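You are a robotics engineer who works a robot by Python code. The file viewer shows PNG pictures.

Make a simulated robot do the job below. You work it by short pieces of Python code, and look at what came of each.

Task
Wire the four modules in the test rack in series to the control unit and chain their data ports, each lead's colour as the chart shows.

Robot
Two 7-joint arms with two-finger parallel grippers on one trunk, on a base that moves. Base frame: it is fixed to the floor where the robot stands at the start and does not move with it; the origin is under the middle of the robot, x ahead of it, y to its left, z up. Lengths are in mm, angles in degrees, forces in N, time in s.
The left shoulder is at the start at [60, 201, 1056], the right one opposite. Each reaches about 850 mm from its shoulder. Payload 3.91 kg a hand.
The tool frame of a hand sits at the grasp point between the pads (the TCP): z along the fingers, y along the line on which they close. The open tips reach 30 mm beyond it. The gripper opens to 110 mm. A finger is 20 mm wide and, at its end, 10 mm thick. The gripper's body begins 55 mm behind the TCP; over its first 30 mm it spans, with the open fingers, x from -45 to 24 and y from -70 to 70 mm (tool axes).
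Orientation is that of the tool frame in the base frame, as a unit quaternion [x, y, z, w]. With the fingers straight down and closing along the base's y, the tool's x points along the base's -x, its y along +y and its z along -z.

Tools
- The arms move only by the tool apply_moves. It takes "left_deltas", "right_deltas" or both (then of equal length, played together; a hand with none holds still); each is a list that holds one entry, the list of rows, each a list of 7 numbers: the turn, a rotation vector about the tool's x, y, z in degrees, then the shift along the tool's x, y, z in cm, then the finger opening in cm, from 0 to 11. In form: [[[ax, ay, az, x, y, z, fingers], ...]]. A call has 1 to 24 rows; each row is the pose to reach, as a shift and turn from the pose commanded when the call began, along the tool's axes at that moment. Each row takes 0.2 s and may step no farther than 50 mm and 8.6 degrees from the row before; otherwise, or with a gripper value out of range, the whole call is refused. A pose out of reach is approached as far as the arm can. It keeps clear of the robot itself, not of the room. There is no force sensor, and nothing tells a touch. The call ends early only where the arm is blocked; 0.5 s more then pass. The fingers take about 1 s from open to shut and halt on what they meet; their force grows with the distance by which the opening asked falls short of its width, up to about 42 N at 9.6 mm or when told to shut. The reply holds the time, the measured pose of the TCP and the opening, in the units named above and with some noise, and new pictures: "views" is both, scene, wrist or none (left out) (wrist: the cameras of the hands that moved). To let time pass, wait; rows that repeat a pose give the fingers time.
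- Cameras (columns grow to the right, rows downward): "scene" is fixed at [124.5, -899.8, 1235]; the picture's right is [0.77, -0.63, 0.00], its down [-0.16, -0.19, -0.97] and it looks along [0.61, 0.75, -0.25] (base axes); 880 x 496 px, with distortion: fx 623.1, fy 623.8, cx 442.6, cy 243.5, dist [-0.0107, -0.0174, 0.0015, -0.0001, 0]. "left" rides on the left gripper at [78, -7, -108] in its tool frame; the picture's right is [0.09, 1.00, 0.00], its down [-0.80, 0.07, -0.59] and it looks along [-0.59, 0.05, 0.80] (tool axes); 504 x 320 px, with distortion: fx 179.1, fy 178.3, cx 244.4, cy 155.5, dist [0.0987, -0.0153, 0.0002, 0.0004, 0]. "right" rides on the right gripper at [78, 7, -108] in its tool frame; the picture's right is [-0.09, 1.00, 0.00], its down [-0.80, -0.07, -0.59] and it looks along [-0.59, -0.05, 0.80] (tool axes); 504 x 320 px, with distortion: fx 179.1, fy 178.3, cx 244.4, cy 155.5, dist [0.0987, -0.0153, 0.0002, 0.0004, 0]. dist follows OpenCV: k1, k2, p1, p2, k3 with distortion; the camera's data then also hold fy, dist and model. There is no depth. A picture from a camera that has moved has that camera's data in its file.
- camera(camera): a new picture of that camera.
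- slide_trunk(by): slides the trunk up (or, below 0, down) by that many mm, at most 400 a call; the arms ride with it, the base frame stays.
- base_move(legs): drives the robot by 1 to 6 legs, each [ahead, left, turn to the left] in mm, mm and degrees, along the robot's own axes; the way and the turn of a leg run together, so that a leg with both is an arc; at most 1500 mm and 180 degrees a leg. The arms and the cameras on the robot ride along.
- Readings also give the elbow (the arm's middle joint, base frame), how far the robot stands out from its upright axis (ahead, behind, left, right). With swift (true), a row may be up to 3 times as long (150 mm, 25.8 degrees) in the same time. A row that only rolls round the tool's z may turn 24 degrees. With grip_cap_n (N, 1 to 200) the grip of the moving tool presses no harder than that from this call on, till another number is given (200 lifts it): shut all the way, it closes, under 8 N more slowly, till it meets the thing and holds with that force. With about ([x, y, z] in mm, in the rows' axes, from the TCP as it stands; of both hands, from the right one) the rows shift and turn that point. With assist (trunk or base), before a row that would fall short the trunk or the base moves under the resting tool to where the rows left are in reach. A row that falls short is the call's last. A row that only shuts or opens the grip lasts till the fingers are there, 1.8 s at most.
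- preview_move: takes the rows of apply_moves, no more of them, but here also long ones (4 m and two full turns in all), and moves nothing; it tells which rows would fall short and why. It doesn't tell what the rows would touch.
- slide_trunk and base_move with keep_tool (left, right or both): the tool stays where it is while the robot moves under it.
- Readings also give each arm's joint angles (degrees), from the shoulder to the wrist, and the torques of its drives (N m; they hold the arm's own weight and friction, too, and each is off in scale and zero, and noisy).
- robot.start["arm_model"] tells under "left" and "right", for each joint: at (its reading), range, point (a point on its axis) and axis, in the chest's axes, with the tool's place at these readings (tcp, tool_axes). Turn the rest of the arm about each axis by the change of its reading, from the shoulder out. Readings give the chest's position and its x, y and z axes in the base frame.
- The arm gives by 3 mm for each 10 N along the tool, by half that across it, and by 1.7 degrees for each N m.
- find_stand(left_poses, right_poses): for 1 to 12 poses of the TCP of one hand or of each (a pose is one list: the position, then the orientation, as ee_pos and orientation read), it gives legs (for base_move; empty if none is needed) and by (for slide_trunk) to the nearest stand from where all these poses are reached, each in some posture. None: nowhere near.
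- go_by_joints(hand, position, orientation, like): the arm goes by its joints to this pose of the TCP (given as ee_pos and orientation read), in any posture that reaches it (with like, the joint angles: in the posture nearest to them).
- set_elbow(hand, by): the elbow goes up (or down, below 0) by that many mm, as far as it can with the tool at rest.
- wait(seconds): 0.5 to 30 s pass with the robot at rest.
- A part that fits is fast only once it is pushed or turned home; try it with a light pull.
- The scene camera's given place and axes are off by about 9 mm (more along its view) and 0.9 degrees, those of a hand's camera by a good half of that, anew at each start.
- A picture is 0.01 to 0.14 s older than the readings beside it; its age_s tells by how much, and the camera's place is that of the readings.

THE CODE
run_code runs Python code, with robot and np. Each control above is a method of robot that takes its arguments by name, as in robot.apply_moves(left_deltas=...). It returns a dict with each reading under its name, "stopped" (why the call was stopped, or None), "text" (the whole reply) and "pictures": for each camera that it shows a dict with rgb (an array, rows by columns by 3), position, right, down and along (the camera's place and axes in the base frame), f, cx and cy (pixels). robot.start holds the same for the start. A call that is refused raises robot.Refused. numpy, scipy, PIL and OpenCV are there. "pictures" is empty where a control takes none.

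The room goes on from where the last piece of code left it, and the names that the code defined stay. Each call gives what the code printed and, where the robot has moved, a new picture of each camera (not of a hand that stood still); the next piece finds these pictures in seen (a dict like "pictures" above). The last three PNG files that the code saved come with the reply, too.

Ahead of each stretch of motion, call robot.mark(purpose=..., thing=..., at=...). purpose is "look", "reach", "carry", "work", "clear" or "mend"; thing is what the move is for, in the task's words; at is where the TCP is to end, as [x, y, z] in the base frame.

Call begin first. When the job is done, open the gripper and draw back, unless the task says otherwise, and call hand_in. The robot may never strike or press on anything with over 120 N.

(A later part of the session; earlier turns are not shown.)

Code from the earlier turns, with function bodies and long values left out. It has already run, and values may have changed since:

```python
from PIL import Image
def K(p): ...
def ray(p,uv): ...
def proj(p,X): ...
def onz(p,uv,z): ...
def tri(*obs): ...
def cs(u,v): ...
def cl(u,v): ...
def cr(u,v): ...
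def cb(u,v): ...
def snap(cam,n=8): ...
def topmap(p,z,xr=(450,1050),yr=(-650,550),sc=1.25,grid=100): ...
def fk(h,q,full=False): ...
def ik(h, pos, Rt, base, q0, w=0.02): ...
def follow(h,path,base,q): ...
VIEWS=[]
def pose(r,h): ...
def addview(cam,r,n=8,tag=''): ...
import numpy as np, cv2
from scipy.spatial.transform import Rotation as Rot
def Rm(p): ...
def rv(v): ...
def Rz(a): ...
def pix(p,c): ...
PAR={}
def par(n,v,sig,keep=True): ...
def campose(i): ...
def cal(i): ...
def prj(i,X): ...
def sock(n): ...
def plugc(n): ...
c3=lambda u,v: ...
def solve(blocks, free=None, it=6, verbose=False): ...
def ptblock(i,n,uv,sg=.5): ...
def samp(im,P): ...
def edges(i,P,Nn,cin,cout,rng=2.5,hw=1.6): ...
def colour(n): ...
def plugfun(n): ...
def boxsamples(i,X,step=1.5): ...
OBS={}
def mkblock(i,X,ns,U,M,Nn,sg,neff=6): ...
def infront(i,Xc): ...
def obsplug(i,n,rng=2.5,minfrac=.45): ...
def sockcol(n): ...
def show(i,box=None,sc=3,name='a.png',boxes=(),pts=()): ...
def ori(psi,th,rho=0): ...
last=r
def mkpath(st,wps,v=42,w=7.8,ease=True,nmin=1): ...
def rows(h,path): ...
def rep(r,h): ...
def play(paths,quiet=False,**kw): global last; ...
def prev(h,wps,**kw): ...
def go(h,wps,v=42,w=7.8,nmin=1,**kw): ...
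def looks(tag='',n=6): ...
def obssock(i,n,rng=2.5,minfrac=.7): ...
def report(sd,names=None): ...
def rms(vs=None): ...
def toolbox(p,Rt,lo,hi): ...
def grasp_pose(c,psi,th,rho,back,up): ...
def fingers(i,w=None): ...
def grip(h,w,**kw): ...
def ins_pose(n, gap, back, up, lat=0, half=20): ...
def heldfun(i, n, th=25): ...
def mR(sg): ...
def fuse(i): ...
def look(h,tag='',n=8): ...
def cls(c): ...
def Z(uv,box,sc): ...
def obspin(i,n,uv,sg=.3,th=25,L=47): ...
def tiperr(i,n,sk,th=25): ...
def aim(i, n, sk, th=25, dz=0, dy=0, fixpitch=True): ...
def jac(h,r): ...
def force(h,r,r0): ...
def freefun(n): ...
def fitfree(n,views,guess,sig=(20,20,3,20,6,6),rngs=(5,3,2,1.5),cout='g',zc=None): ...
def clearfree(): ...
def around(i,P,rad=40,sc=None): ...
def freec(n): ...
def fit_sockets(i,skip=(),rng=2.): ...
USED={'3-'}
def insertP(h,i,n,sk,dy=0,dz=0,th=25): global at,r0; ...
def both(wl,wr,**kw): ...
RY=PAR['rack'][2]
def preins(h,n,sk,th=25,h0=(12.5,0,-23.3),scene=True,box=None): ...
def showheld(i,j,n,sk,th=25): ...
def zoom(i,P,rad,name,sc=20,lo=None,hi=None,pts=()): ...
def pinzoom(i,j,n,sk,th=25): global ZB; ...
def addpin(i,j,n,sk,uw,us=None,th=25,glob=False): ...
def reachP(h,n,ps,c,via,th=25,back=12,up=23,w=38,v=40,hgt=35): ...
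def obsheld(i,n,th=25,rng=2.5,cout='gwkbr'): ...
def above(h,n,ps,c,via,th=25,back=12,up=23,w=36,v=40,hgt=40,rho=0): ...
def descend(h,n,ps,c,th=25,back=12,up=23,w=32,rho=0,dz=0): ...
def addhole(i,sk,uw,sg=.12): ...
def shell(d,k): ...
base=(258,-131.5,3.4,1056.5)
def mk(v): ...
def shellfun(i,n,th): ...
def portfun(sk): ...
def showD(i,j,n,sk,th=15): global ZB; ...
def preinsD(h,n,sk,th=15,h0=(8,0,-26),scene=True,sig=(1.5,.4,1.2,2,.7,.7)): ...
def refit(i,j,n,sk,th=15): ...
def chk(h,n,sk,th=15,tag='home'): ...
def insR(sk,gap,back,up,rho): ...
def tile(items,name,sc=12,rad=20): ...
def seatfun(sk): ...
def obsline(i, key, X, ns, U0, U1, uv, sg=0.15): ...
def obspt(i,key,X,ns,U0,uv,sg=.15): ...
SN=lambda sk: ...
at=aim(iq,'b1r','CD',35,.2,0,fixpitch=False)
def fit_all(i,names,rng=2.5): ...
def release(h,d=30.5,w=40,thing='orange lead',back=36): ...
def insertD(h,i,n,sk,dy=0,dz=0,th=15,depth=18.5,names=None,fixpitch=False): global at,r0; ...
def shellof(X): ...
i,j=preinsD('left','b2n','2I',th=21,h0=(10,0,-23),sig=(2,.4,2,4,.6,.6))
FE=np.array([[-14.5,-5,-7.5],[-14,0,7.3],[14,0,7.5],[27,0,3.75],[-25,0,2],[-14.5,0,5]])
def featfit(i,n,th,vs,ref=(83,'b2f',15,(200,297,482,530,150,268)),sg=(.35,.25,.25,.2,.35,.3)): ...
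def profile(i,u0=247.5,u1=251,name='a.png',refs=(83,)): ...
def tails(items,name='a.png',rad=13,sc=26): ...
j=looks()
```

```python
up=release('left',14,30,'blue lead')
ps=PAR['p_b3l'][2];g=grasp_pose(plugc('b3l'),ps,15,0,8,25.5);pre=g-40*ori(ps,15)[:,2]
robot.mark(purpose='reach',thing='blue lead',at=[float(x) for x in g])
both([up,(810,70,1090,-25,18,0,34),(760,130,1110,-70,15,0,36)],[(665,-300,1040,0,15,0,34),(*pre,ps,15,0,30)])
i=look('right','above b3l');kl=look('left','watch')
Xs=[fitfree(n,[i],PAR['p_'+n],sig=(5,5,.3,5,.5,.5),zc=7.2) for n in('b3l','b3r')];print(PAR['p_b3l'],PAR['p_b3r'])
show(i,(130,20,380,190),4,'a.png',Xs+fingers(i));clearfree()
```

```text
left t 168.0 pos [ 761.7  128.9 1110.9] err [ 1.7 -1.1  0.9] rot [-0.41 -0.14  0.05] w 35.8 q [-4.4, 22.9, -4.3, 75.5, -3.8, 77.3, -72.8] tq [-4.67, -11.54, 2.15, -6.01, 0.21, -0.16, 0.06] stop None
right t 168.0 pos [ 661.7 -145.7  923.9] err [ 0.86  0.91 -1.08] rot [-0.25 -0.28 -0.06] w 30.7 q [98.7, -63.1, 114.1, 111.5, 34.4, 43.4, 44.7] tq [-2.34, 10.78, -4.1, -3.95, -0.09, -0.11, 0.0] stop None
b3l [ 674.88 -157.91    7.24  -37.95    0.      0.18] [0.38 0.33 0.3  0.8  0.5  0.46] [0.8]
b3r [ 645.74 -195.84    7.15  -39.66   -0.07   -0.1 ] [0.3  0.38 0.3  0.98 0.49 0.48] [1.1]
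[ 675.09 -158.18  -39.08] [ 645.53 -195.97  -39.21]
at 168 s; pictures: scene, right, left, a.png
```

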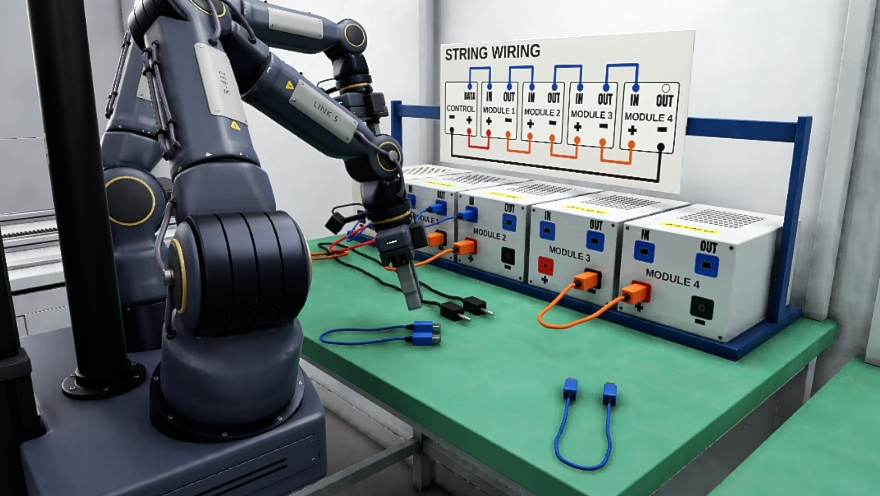

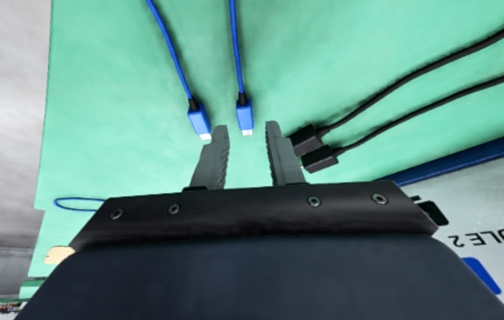

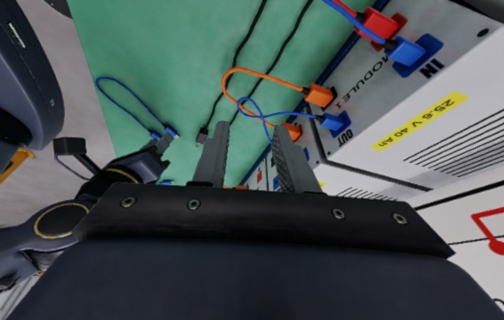

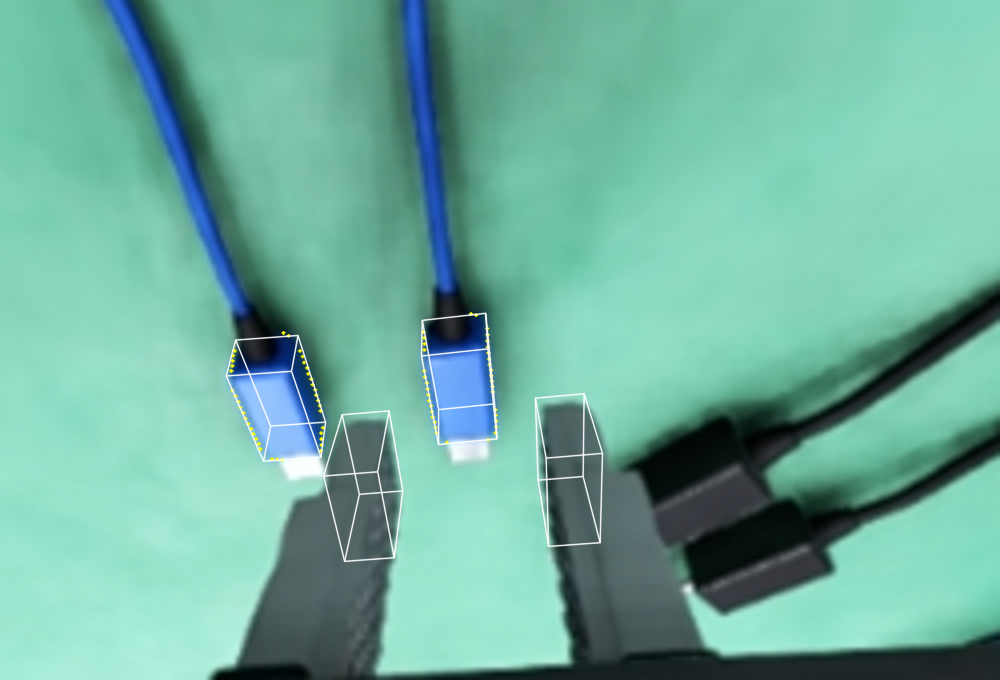

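```python
c=freec('b3l');c[2]=PAR['table'][0]+7.5;ps=-38.6
pi_=ins_pose('3O',22,8,26,0,15)-[0,.5,0]
wp=[(685,-168,905,-33,15,0,0),(755,-235,945,-12,15,0,0),(830,-272,1003,2,15,0,0),(*pi_,RY,15,0,0)]
r_=prev('right',[(*grasp_pose(c,ps,15,0,8,25.3),ps,15,0,28)]+wp+[(*ins_pose('3O',-6,8,26,0,15),RY,15,0,0)])
if 'every row' in r_['text']:
    descend('right','b3l',ps,c,th=15,back=8,up=25.3,w=28,dz=0)
    robot.mark(purpose='carry',thing='blue lead',at=[float(x) for x in ins_pose('3O',0,8,25.5,0,15)])
    go('right',wp,v=32,w=7)
    i,j=preinsD('right','b3l','3O',h0=(8,0,-25.5),sig=(1.5,.4,1.2,.4,.6,.6))
```

```text
11 rows: right hand would fall short: row 9, 10, 11 (row 9: joint 1 at its end (1 is at the shoulder); short by 28.0 mm and 1.0 degrees; another posture of the arm reaches the last pose; with assist the robot looks for a place from which the rows are in reach)
at 168 s; pictures: scene
```

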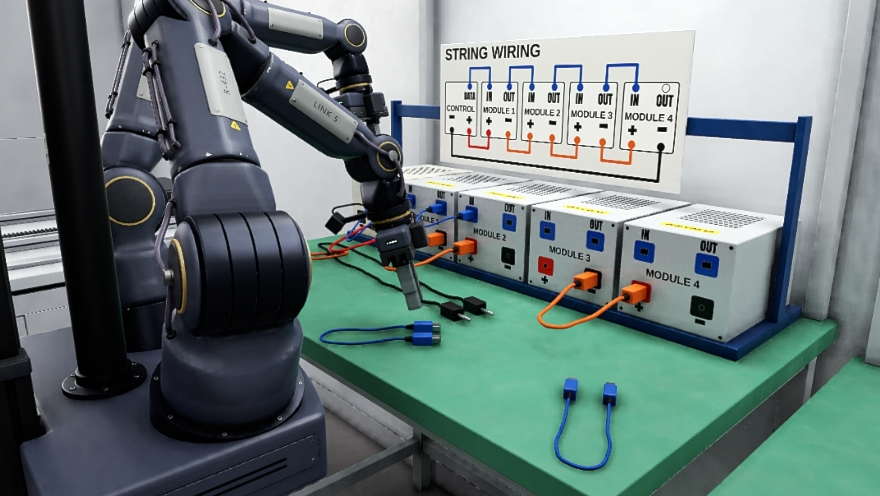

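```python
q0=np.array(last['right_joint angles']);print(last['right_elbow'])
P1=np.array([640,-175,1045.])
qa,e,el=ik('right',P1,ori(-38.6,15),base,q0);print(qa,e,el)
Bm=Rz(base[2]);Bo=np.array([base[0],base[1],base[3]])
for like in([0,20,30,110,-30,45,60],[20,20,40,110,-30,45,60],[50,20,60,110,-30,45,60],[-20,25,10,110,-30,45,60]):
  for P2 in(P1,np.array([660,-200,1045.])):
    qb,e,el=ik('right',P2,ori(-38.6,15),base,like,w=.01)
    path=np.array([Bm@fk('right',qa+(qb-qa)*u)[0]+Bo for u in np.linspace(0,1,11)])
    print(qb.round(),e,el.round(),'min',path.min(0).round(),'max',path.max(0).round())
```

```text
[362.7, -97.7, 1302.3]
[ 86.74 -52.39  96.73 109.2   23.25  60.33  44.61] 0.0 [ 302.92 -149.33 1342.23]
[-20.  22.  23. 109. -41.  70. 104.] 0.0 [ 453. -389. 1366.] min [ 603. -226. 1045.] max [ 640. -175. 1177.]
[-15.  21.  23. 108. -42.  69.  99.] 0.0 [ 450. -400. 1364.] min [ 610. -241. 1045.] max [ 660. -175. 1178.]
[-11.  24.  35. 109. -45.  73. 107.] 0.0 [ 469. -402. 1356.] min [ 602. -226. 1045.] max [ 640. -175. 1168.]
[ -6.  23.  34. 108. -46.  72. 102.] 0.0 [ 465. -414. 1354.] min [ 609. -241. 1045.] max [ 660. -175. 1168.]
[  0.  28.  50. 109. -51.  78. 112.] 0.0 [ 496. -421. 1336.] min [ 598. -228. 1045.] max [ 640. -175. 1156.]
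[  5.  27.  50. 108. -52.  77. 107.] 0.0 [ 490. -436. 1334.] min [ 606. -242. 1045.] max [ 660. -175. 1156.]
[-34.  21.   5. 109. -36.  66.  99.] 0.0 [ 430. -368. 1377.] min [ 603. -226. 1045.] max [ 640. -175. 1191.]
[-30.  20.   4. 108. -36.  65.  94.] 0.0 [ 430. -377. 1376.] min [ 610. -242. 1045.] max [ 660. -175. 1192.]
at 168 s; pictures: none, as the robot has not moved
```

```python
g=grasp_pose(c,ps,15,0,8,25.3);P1=g-80*ori(ps,15)[:,2]
qa,e,el=ik('right',P1,ori(ps,15),base,q0);qb,e,el=ik('right',P1,ori(ps,15),base,[10,25,40,110,-40,55,90],w=.01)
path=np.array([Bm@fk('right',qa+(qb-qa)*u)[0]+Bo for u in np.linspace(0,1,11)]);print(qb,el,path.min(0),path.max(0))
robot.mark(purpose='mend',thing='blue lead',at=[float(x) for x in P1])
go('right',[(*P1,ps,15,0,30)],v=25)
r=robot.go_by_joints(hand='right',position=[float(x) for x in P1],orientation=[float(x) for x in Rot.from_matrix(ori(ps,15)).as_quat()],like=[float(x) for x in qb]);last=r;rep(r,'right');print(r['right_elbow'])
r_=prev('right',[(*g,ps,15,0,28)]+wp+[(*ins_pose('3O',-6,8,26,0,15),RY,15,0,0)])
```

```text
[-13.78  37.93  31.07 109.91 -55.47  65.03 118.87] [ 532.96 -361.39 1324.45] [ 620.58 -202.18  963.9 ] [ 657.54 -133.58 1168.45]
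right t 169.0 pos [ 652.6 -138.6  962.8] err [ 0.16  1.4  -1.1 ] rot [-0.25 -0.14 -0.19] w 30.7 q [93.7, -60.5, 109.3, 110.0, 31.1, 49.9, 46.7] tq [-1.86, 10.34, -4.16, -4.62, -0.13, -0.09, -0.02] stop None
right t 173.4 pos [ 652.  -139.9  963.7] err [-0.44  0.1  -0.2 ] rot [-0.11 -0.07 -0.18] w 30.7 q [-14.0, 37.4, 31.2, 110.4, -55.3, 65.0, 119.3] tq [-3.64, -11.24, 3.65, -4.15, -0.1, 0.26, -0.01] stop None
[534.3, -360.6, 1326.9]
12 rows: every row is in reach
at 173 s; pictures: scene, right
```

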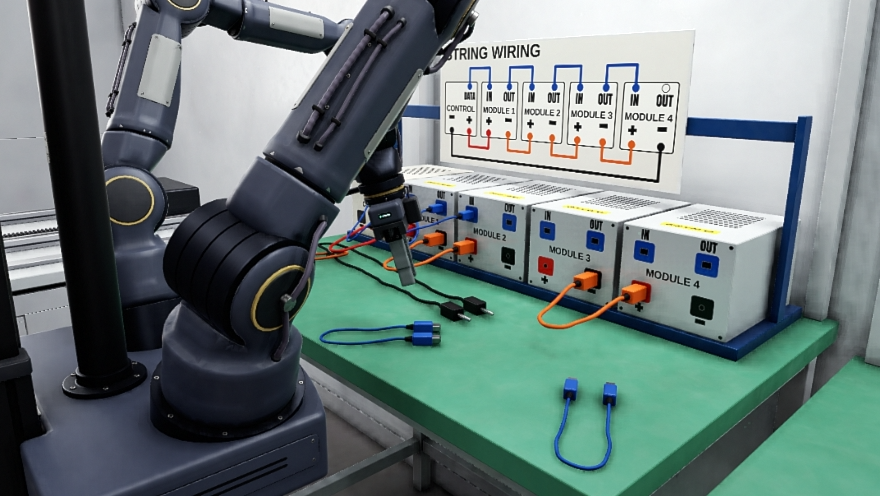

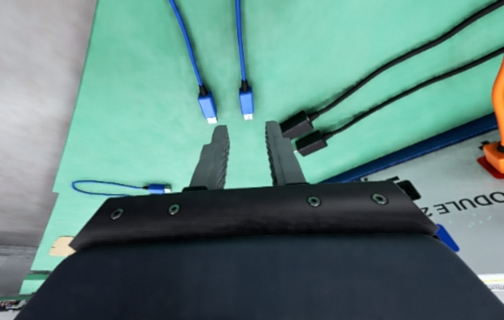

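```python
i=look('right','above b3l')
robot.mark(purpose='reach',thing='blue lead',at=[float(x) for x in g])
descend('right','b3l',ps,c,th=15,back=8,up=25.3,w=28,dz=0)
robot.mark(purpose='carry',thing='blue lead',at=[float(x) for x in ins_pose('3O',0,8,25.5,0,15)])
go('right',wp,v=32,w=7)
i,j=preinsD('right','b3l','3O',h0=(8,0,-25.5),sig=(1.5,.4,1.2,.4,.6,.6))
```

```text
right t 175.2 pos [ 668.3 -153.7  885.7] err [-0.53 -0.68 -0.93] rot [-0.15  0.2  -0.06] w 28.0 q [-12.9, 46.1, 23.5, 112.2, -65.2, 55.2, 124.7] tq [-3.95, -12.14, 3.4, -3.23, -0.12, 0.22, -0.03] stop None
right t 176.2 pos [ 668.3 -154.2  886. ] err [-0.53 -1.18 -0.63] rot [-0.01 -0.1  -0.05] w 14.7 q [-12.8, 45.8, 23.5, 112.6, -65.5, 54.7, 124.9] tq [-3.97, -11.87, 3.39, -3.51, -0.12, 0.25, -0.03] stop None
right t 179.4 pos [ 902.7 -273.9 1007.2] err [ 1.47  1.17 -1.02] rot [-0.05 -0.06 -0.24] w 14.7 q [11.1, 47.7, 36.0, 67.5, -53.0, 68.2, 29.1] tq [-5.64, -16.36, 4.27, -4.74, -0.14, -0.12, 0.02] stop None
98 99 ['2-', '2O', '3+', '3I', '4-', '4I', '4O']
v98 [-0.57 -0.2   0.06  0.02  0.02  0.01] [0.07 0.11 0.08 0.03 0.05 0.02]
h_b3l [  9.44   0.   -26.6    0.1   -0.21  -0.12] [0.4  0.12 0.22 0.39 0.47 0.55]
{(98, '2-'): 0.8, (98, '2O'): 0.4, (98, '3+'): 0.6, (98, '3I'): 0.5, (98, '4-'): 0.8, (98, '4I'): 0.4, (98, '4O'): 0.6, (98, 'hb3l'): 1.5, (99, 'hb3l'): 0.7}
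tip [-7.1   0.41 -1.02] front [-20.6    0.52  -1.04] yaw -0.48 pitch 0.09
at 179 s; pictures: scene, right, a.png, b.png, c.png
```

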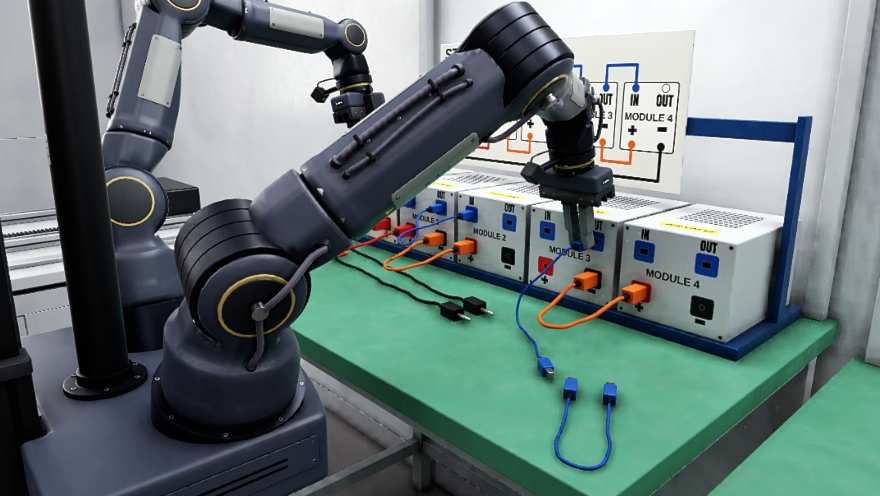

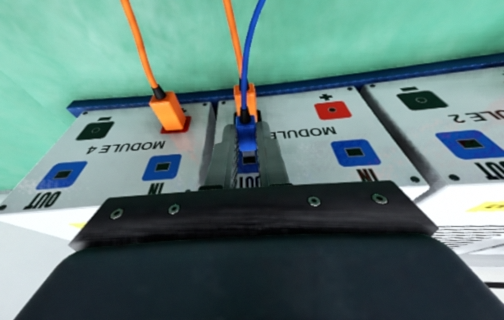

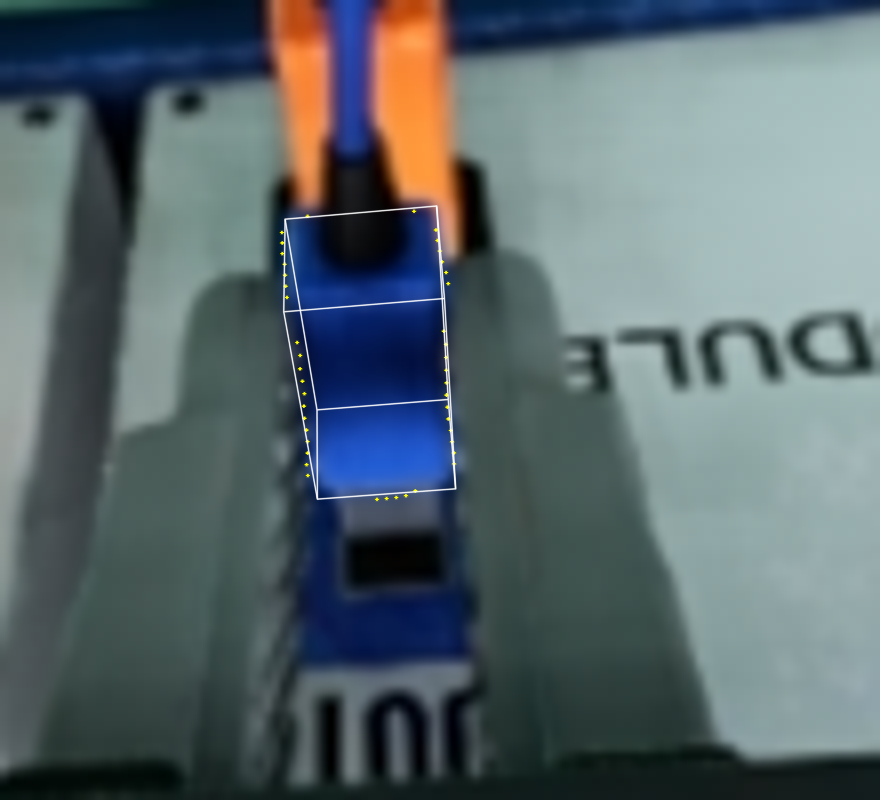

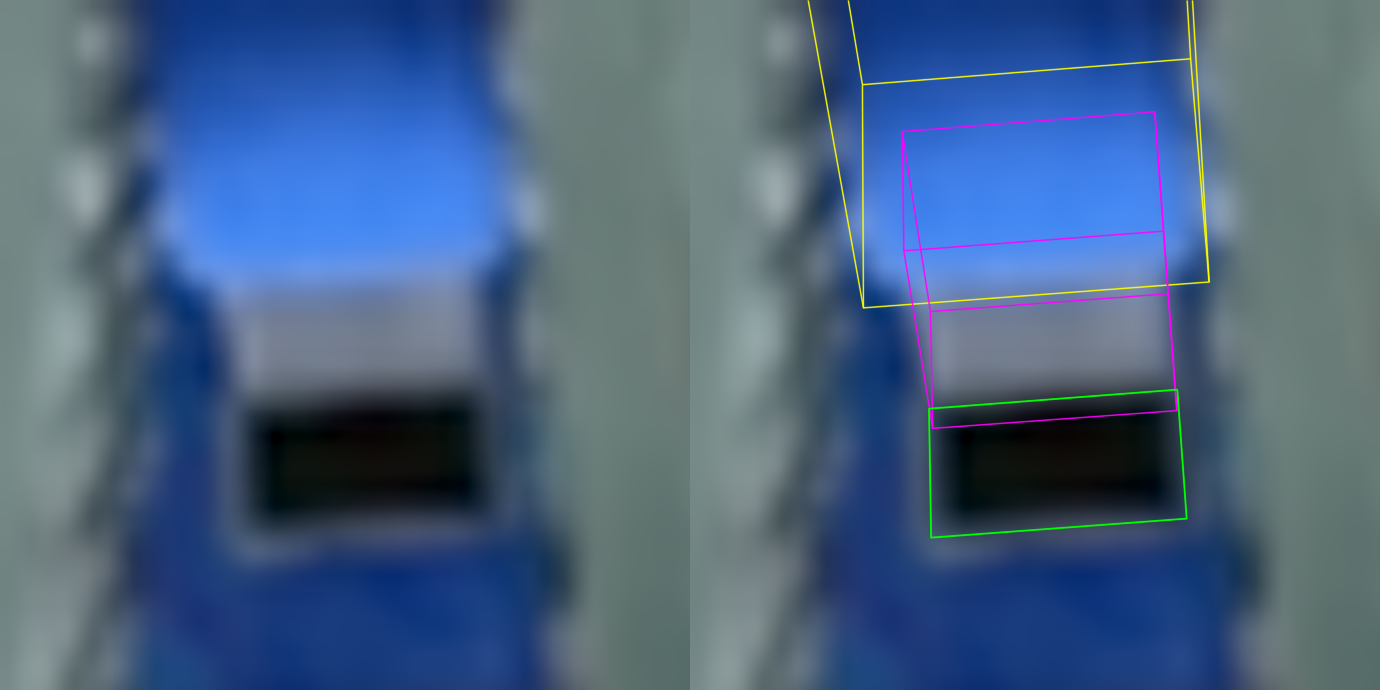

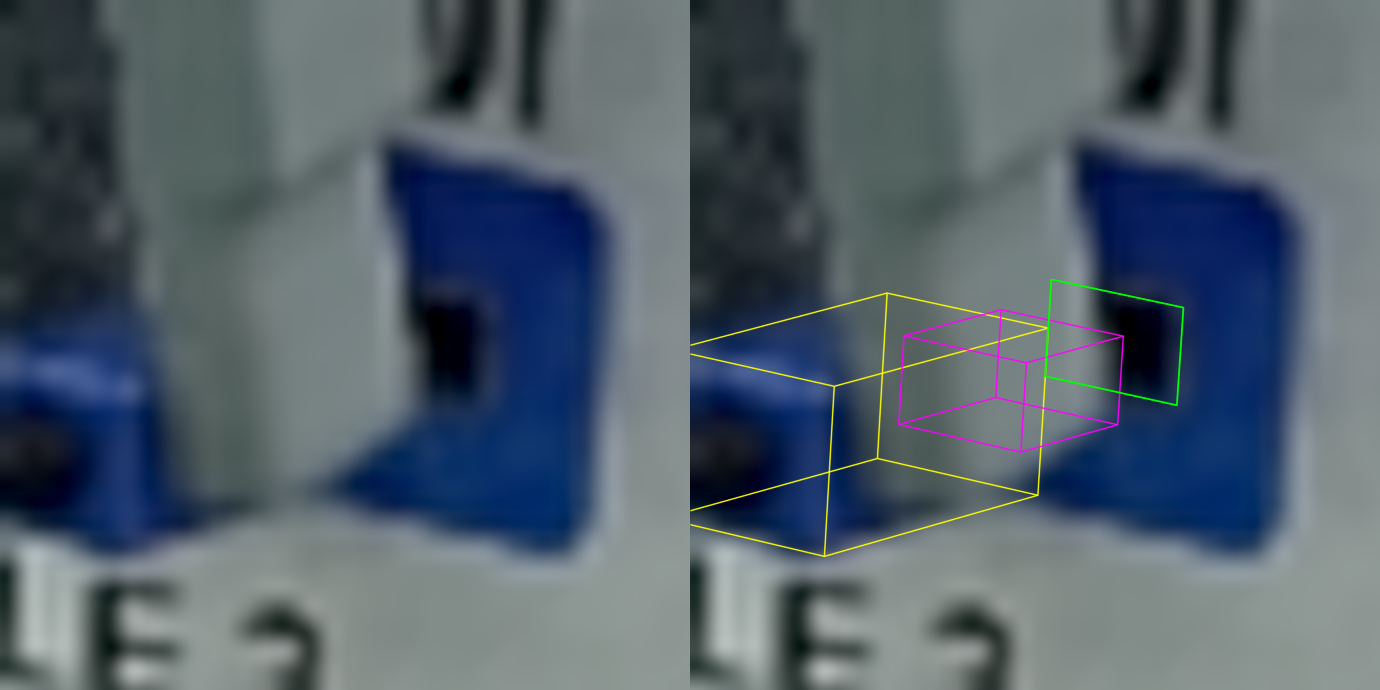

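```python
import inspect
insertD('right',98,'b3l','3O',dy=0.25,dz=0.3)
```

```text
tip [-7.1   0.41 -1.02] front [-20.6    0.52  -1.04] yaw -0.48 pitch 0.09
F entry [-0.06  0.28  0.28]
right t 181.7 pos [ 924.2 -272.3 1008.1] err [-2.6   1.37 -1.44] rot [-0.22  1.15  0.07] w 14.7 q [9.2, 51.6, 35.6, 59.2, -52.6, 71.5, 24.7] tq [-5.83, -18.37, 4.38, -7.63, -0.67, -1.77, -0.04] stop None
F [8.41 0.11 2.13]
100 ['2-', '3+', '3I', '4-', '4I', '4O']
{(100, '2-'): 0.7, (100, '3+'): 0.8, (100, '3I'): 0.5, (100, '4-'): 0.9, (100, '4I'): 0.4, (100, '4O'): 0.5, (100, 'hb3l'): 2.3}
tip [14.54 -0.11  0.15] front [ 1.04 -0.2   0.31] yaw 0.38 pitch -0.67
at 182 s; pictures: scene, right, b.png, c.png
```

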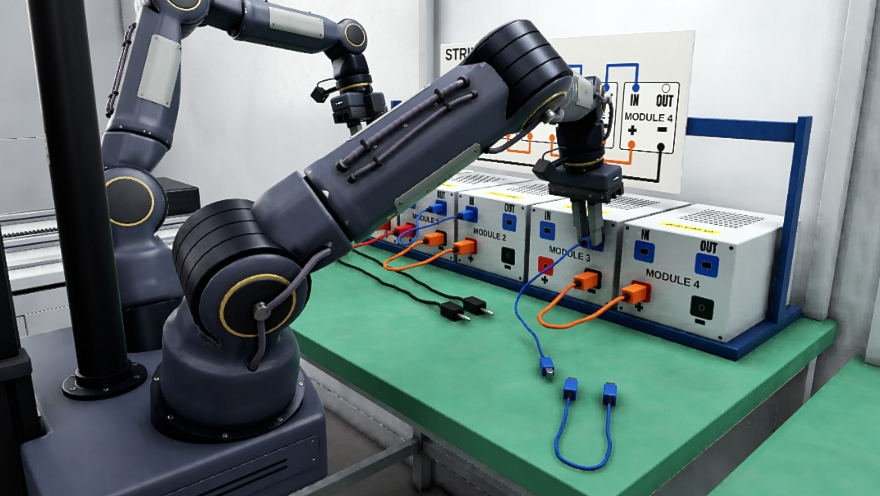

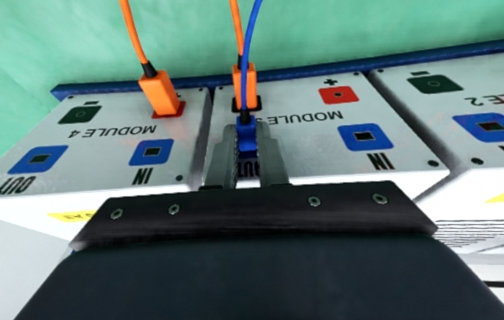

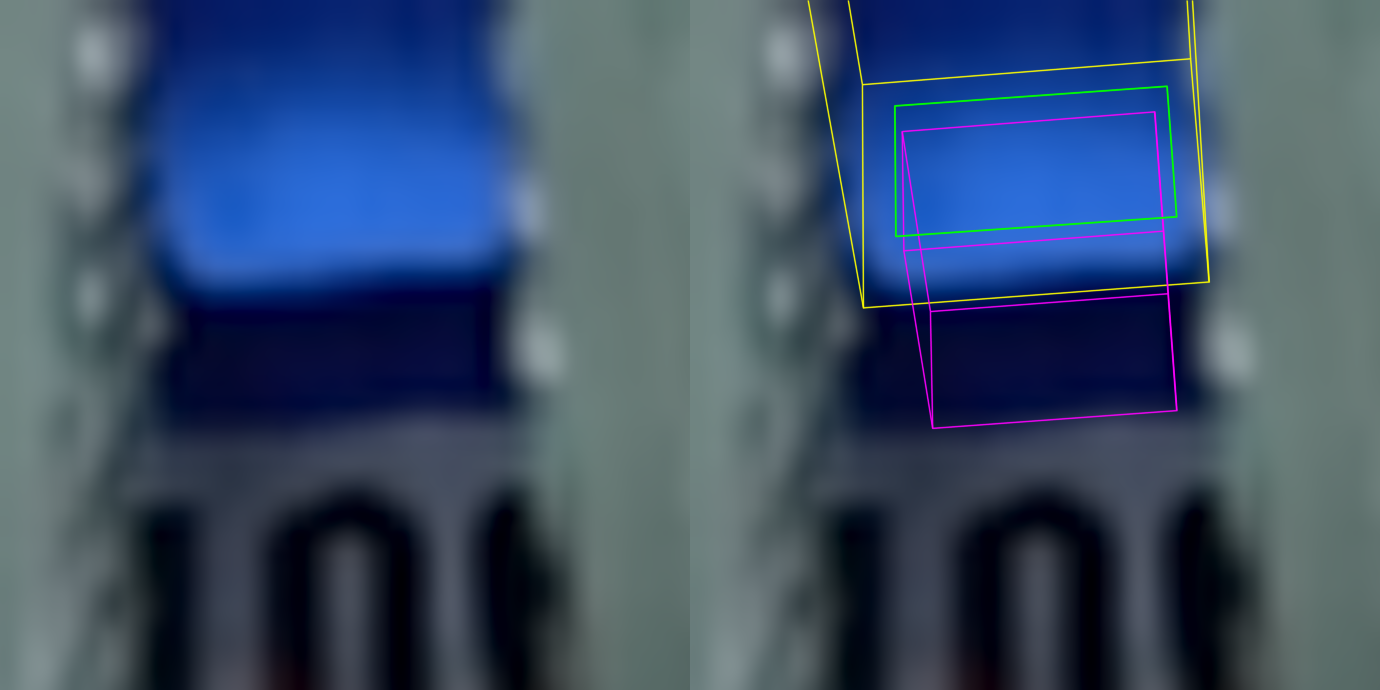

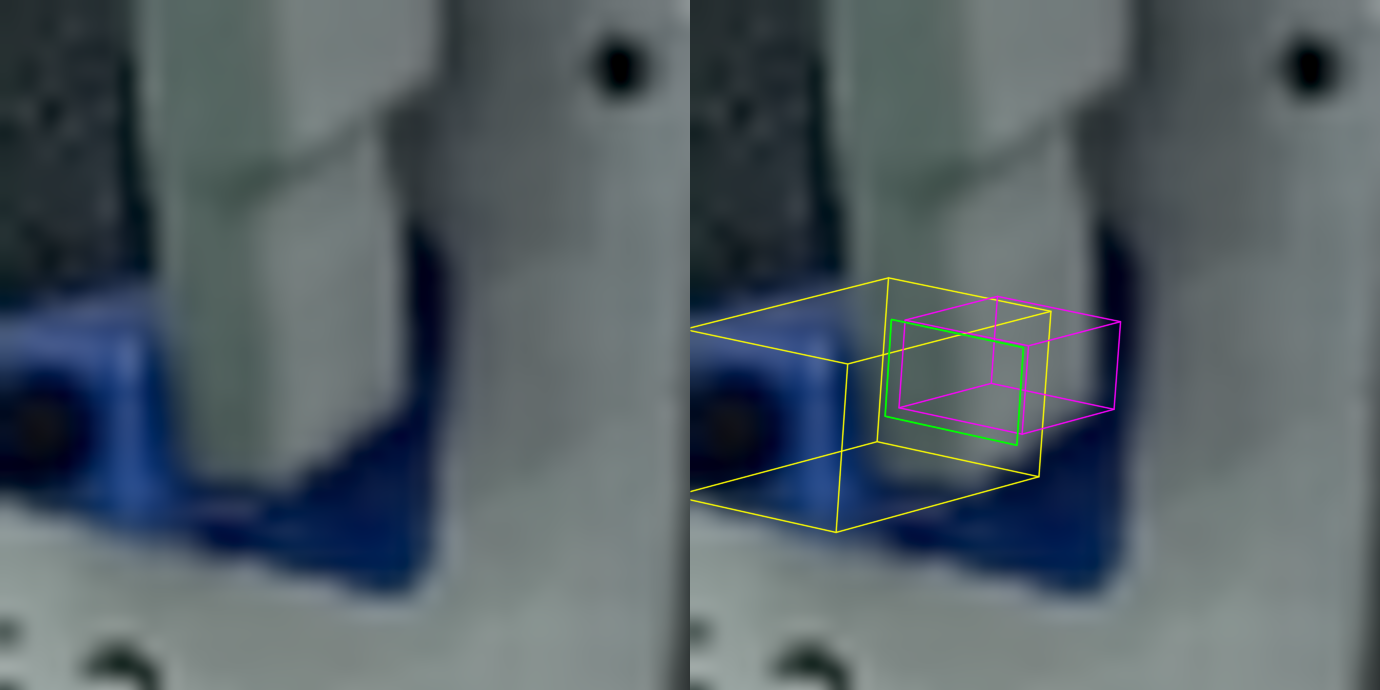

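```python
js=len(VIEWS)-1;print(js,VIEWS[js]['cam'])
show(js,(520,345,630,415),12,'a.png')
```

```text
101 scene
at 182 s; pictures: a.png
```

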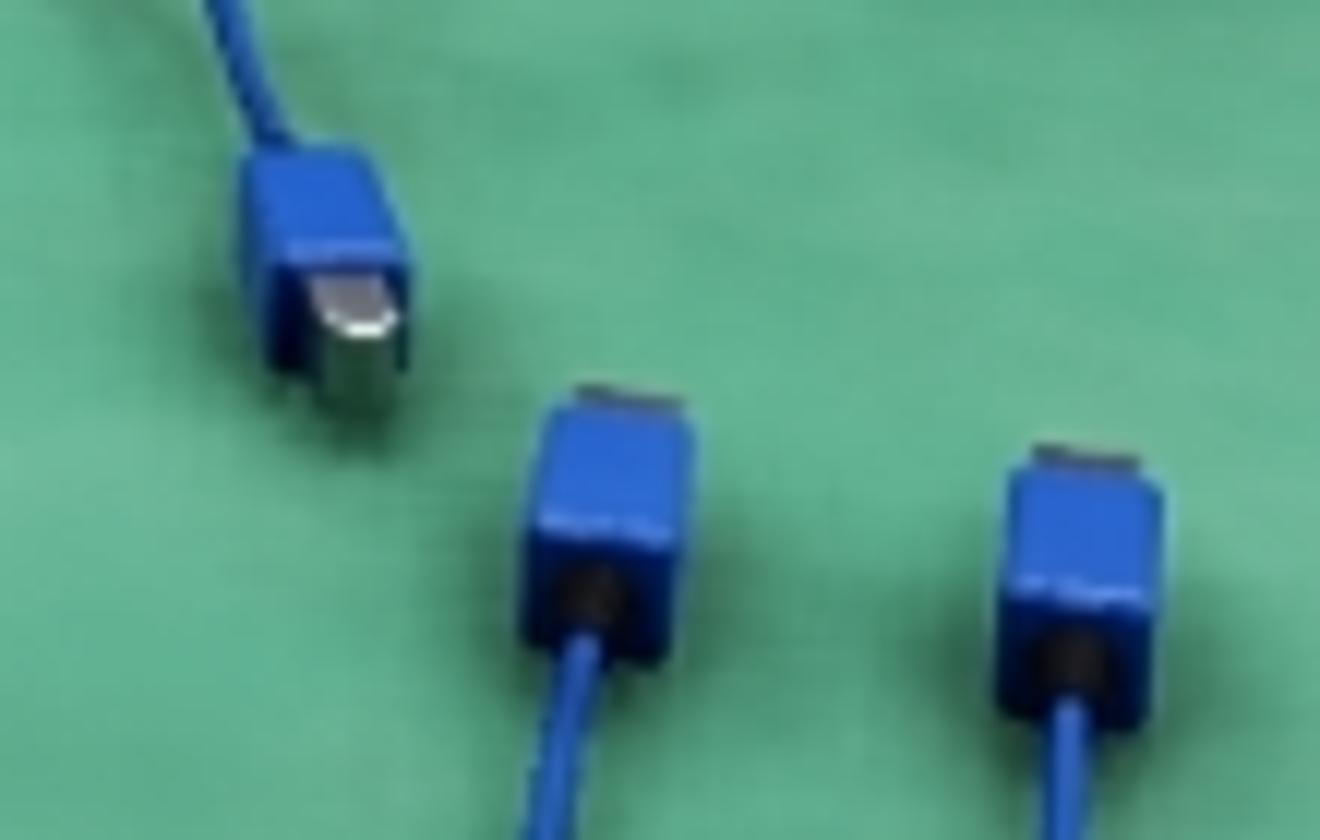

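```python
for k,p in enumerate(VIEWS):
    if p['cam']!='scene' and 'cmd' in p and k>55: print(k,p['cam'],p.get('tag'),np.round(p['cmd'],1))
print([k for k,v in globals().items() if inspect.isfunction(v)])
print({k:v for k,v in PAR.items() if k[:2] in('h_','f_')})
c=onz(cal(js),Z((325,255),(520,345),12),853.8+9);print(c)
clearfree();X=fitfree('b3r',[js],(c[0],c[1],-125,0,0),sig=(20,20,1,20,6,6),zc=7.8)
show(js,(525,345,570,390),20,'a.png',[X,shellof(X)])
for h in('left','right'): print([j['range'] for j in robot.start['arm_model'][h]['joints']] if 'joints' in robot.start['arm_model'][h] else robot.start['arm_model'][h])
```

```text
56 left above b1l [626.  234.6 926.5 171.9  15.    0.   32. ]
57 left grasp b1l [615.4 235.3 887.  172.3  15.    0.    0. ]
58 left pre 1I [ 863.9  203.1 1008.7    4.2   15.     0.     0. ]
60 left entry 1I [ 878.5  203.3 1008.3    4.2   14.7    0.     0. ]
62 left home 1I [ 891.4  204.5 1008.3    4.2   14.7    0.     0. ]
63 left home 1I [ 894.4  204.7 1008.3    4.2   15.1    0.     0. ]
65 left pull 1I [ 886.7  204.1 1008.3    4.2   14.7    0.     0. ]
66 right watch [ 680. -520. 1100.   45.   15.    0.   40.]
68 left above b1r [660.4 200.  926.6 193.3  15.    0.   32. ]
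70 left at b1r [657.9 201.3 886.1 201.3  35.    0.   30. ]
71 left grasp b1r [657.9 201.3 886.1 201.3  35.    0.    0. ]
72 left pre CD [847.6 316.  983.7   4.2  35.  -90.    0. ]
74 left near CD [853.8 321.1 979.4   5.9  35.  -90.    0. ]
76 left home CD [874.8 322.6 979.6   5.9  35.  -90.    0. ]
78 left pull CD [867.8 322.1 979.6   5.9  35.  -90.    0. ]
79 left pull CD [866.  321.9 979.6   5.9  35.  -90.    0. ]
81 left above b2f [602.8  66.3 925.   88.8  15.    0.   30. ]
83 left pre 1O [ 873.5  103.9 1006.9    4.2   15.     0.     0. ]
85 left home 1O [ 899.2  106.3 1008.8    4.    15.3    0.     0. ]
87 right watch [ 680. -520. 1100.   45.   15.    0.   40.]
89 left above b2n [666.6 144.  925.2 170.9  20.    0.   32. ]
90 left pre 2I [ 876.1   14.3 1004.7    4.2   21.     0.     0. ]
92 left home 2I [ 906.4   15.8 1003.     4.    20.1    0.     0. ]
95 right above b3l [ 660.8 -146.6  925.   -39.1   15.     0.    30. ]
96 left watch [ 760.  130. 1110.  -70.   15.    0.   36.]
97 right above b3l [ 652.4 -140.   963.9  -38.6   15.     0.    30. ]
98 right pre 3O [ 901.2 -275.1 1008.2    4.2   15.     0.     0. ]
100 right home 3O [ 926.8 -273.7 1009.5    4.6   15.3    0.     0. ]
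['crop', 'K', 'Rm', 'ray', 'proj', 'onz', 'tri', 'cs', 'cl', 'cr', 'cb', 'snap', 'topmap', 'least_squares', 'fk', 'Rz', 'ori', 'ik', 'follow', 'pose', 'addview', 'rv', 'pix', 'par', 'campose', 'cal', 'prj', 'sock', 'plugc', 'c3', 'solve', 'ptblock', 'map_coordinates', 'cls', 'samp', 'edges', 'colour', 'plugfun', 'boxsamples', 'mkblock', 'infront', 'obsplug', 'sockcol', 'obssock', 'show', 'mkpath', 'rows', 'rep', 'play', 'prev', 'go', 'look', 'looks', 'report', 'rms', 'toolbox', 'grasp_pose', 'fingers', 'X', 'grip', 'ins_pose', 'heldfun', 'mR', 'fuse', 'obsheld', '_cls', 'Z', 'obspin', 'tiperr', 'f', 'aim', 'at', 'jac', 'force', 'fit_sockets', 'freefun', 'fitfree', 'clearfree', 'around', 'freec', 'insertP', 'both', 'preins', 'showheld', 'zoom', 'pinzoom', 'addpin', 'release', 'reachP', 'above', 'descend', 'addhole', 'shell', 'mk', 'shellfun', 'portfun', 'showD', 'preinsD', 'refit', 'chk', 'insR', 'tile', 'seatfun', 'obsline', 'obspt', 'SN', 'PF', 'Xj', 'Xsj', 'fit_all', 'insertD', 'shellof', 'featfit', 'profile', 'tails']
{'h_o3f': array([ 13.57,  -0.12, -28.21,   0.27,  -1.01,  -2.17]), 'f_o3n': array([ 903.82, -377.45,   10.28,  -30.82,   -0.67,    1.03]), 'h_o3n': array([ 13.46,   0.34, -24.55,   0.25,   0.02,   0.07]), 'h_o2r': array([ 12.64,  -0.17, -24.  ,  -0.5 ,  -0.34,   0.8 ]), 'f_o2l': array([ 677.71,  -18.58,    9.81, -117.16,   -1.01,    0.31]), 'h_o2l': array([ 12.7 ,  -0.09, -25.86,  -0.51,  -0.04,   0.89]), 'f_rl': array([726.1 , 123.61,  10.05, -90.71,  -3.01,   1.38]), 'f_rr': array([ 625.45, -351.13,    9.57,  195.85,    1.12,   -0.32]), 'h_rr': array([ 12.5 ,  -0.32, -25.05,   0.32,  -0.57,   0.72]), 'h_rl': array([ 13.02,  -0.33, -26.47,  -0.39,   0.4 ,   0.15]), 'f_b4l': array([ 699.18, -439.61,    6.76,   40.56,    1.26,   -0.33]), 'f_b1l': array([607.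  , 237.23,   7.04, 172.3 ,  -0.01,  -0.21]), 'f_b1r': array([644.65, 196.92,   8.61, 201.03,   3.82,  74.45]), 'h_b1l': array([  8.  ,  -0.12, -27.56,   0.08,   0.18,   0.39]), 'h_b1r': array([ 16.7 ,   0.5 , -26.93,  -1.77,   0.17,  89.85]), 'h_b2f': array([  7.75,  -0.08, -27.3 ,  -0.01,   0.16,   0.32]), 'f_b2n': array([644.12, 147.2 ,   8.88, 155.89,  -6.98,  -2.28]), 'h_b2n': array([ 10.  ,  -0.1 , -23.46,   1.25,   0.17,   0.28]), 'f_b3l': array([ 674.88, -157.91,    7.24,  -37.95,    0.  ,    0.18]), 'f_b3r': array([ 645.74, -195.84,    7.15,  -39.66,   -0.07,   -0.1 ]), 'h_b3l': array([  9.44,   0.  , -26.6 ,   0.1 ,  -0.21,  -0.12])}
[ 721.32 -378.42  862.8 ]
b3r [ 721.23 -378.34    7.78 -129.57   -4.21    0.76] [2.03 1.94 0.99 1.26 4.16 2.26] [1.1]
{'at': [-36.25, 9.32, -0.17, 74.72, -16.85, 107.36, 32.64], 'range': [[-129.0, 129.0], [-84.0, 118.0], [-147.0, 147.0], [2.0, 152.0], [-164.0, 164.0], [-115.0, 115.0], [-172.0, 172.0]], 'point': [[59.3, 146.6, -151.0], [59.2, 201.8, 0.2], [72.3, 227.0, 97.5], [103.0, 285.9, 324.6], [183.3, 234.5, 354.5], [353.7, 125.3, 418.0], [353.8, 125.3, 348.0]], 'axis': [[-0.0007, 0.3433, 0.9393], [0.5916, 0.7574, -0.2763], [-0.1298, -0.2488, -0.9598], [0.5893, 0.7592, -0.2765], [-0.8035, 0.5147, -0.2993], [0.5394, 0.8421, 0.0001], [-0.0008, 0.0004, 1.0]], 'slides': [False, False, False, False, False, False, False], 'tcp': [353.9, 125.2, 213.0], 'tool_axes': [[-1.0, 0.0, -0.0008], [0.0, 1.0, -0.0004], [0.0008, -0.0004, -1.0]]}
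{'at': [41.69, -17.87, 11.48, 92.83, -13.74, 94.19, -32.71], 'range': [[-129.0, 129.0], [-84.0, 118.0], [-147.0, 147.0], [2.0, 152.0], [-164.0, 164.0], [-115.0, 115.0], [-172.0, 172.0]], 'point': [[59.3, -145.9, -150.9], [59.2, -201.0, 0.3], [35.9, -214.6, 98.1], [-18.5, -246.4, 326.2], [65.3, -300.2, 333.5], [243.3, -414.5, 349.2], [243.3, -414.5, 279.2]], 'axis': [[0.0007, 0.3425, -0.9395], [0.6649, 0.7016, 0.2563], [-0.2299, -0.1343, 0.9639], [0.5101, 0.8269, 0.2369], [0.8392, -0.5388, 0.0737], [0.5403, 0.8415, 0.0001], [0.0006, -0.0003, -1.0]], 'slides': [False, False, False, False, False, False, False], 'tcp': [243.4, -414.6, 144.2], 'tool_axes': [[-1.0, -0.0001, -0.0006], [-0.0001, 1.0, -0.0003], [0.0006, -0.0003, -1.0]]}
at 182 s; pictures: a.png
```

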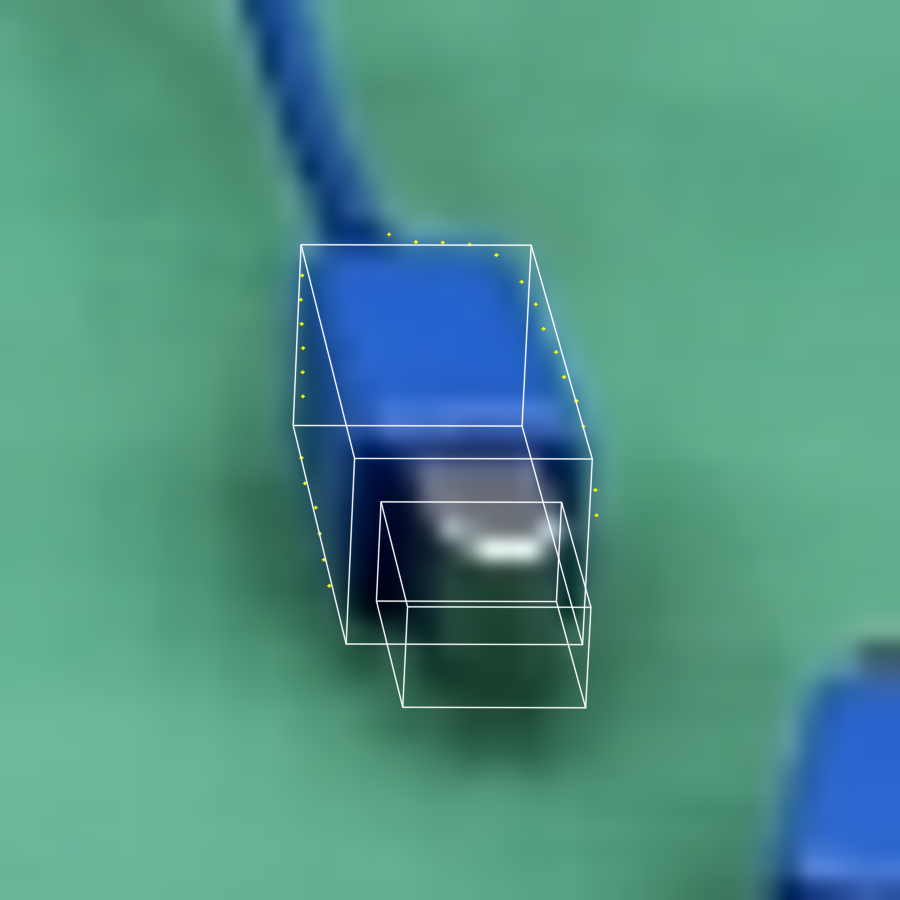

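```python
X=fitfree('b3r',[js],(721,-378,-130,-2,90),sig=(20,20,.7,20,4,4),zc=8)
show(js,(525,345,570,390),20,'a.png',[X,shellof(X)])
c=freec('b3r');ps=PAR['f_b3r'][3];TH=28
g=grasp_pose(c,ps,TH,0,12,24.5);pre=g-40*ori(ps,TH)[:,2];print(c,g,pre)
x=at(13.5);up=x.copy();up[:3]-=36*ori(*x[3:6])[:,2];up[6]=30
pi=insR('4I',24,12,26.5,90);print(pi)
wps=[tuple(up),(850,-300,1055,-30,18,0,30),(770,-340,1020,-105,25,0,30),(*pre,ps,TH,0,30),(*g,ps,TH,0,30)]
prev('right',wps)
wps2=wps+[(735,-372,930,-120,TH,0,30),(770,-400,985,-60,TH,35,30),(830,-395,990,-10,TH,80,30),(*pi,RY,TH,90,30),(*insR('4I',-4,12,26.5,90),RY,TH,90,30)]
prev('right',wps2)
```

```text
b3r [ 719.92 -379.78    8.04 -125.74   -3.89   89.2 ] [1.39 1.32 0.7  1.11 2.68 2.16] [0.8]
[ 719.92 -379.78  861.87] [ 726.93 -370.04  886.37] [ 737.9  -354.8   921.69]
[ 903.74 -391.07  982.21]
21 rows: every row is in reach
43 rows: every row is in reach
at 182 s; pictures: scene, a.png
```

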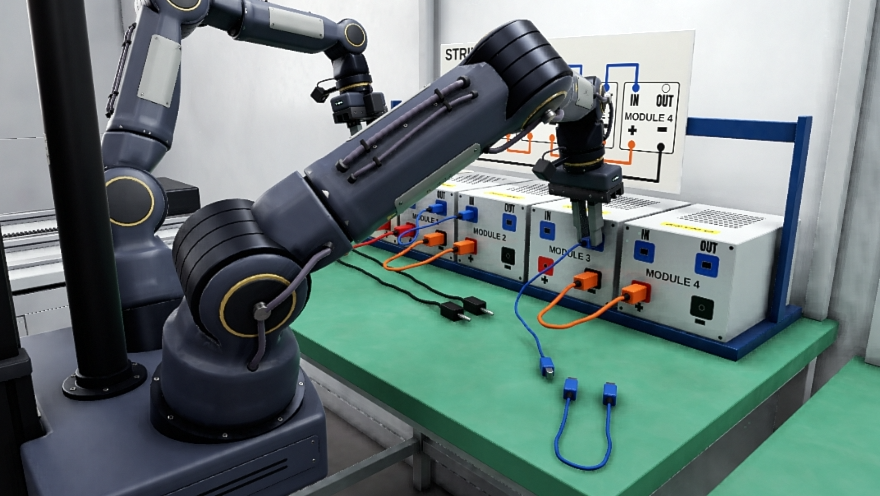

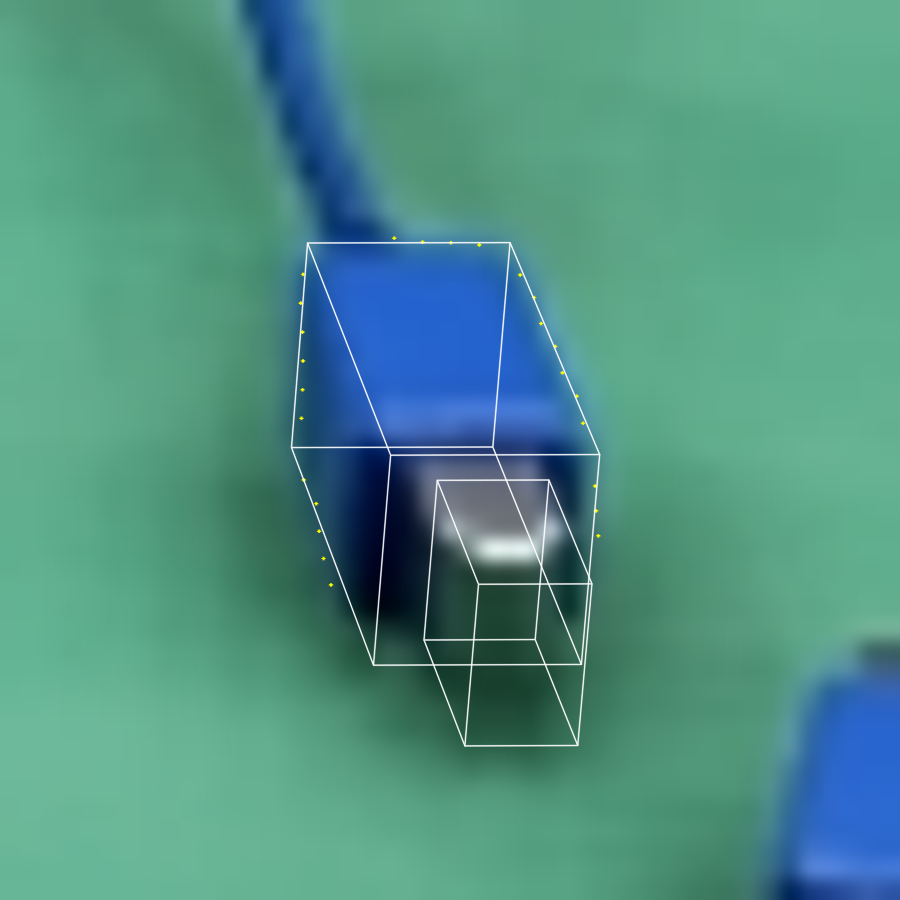

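```python
up=release('right',13.5,30,'blue lead')
c=np.array([721.5,-378,861.7]);ps=-128
i=above('right','b3r',ps,c,[up,(850,-300,1055,-30,18,0,30),(770,-340,1020,-105,25,0,30)],th=TH,back=12,up=24.5,w=30)
j=looks();print(i,j,fit_sockets(i,USED))
clearfree();X=fitfree('b3r',[i,j],(c[0],c[1],ps,0,90),sig=(20,20,1,20,4,4),zc=8)
b,sc=around(i,freec('b3r'),40);show(i,b,sc,'a.png',[X,shellof(X)]);show(j,(525,345,570,390),20,'b.png',[X,shellof(X)])
show(j,(490,180,720,340),5,'c.png',[seatfun('3O')[0]])
```

```text
right t 187.2 pos [ 740.9 -353.2  921.9] err [0.45 0.55 0.38] rot [0.04 0.22 0.02] w 30.0 q [1.1, 44.5, 8.7, 86.6, -42.9, 81.8, 160.6] tq [-4.65, -14.78, 2.82, -4.07, -0.08, 0.5, -0.06] stop None
102 103 []
b3r [ 723.43 -376.81    6.64 -124.58    0.02   95.29] [0.48 0.57 0.29 0.66 2.32 1.2 ] [1.7, 1.3]
at 187 s; pictures: scene, right, a.png, b.png, c.png
```

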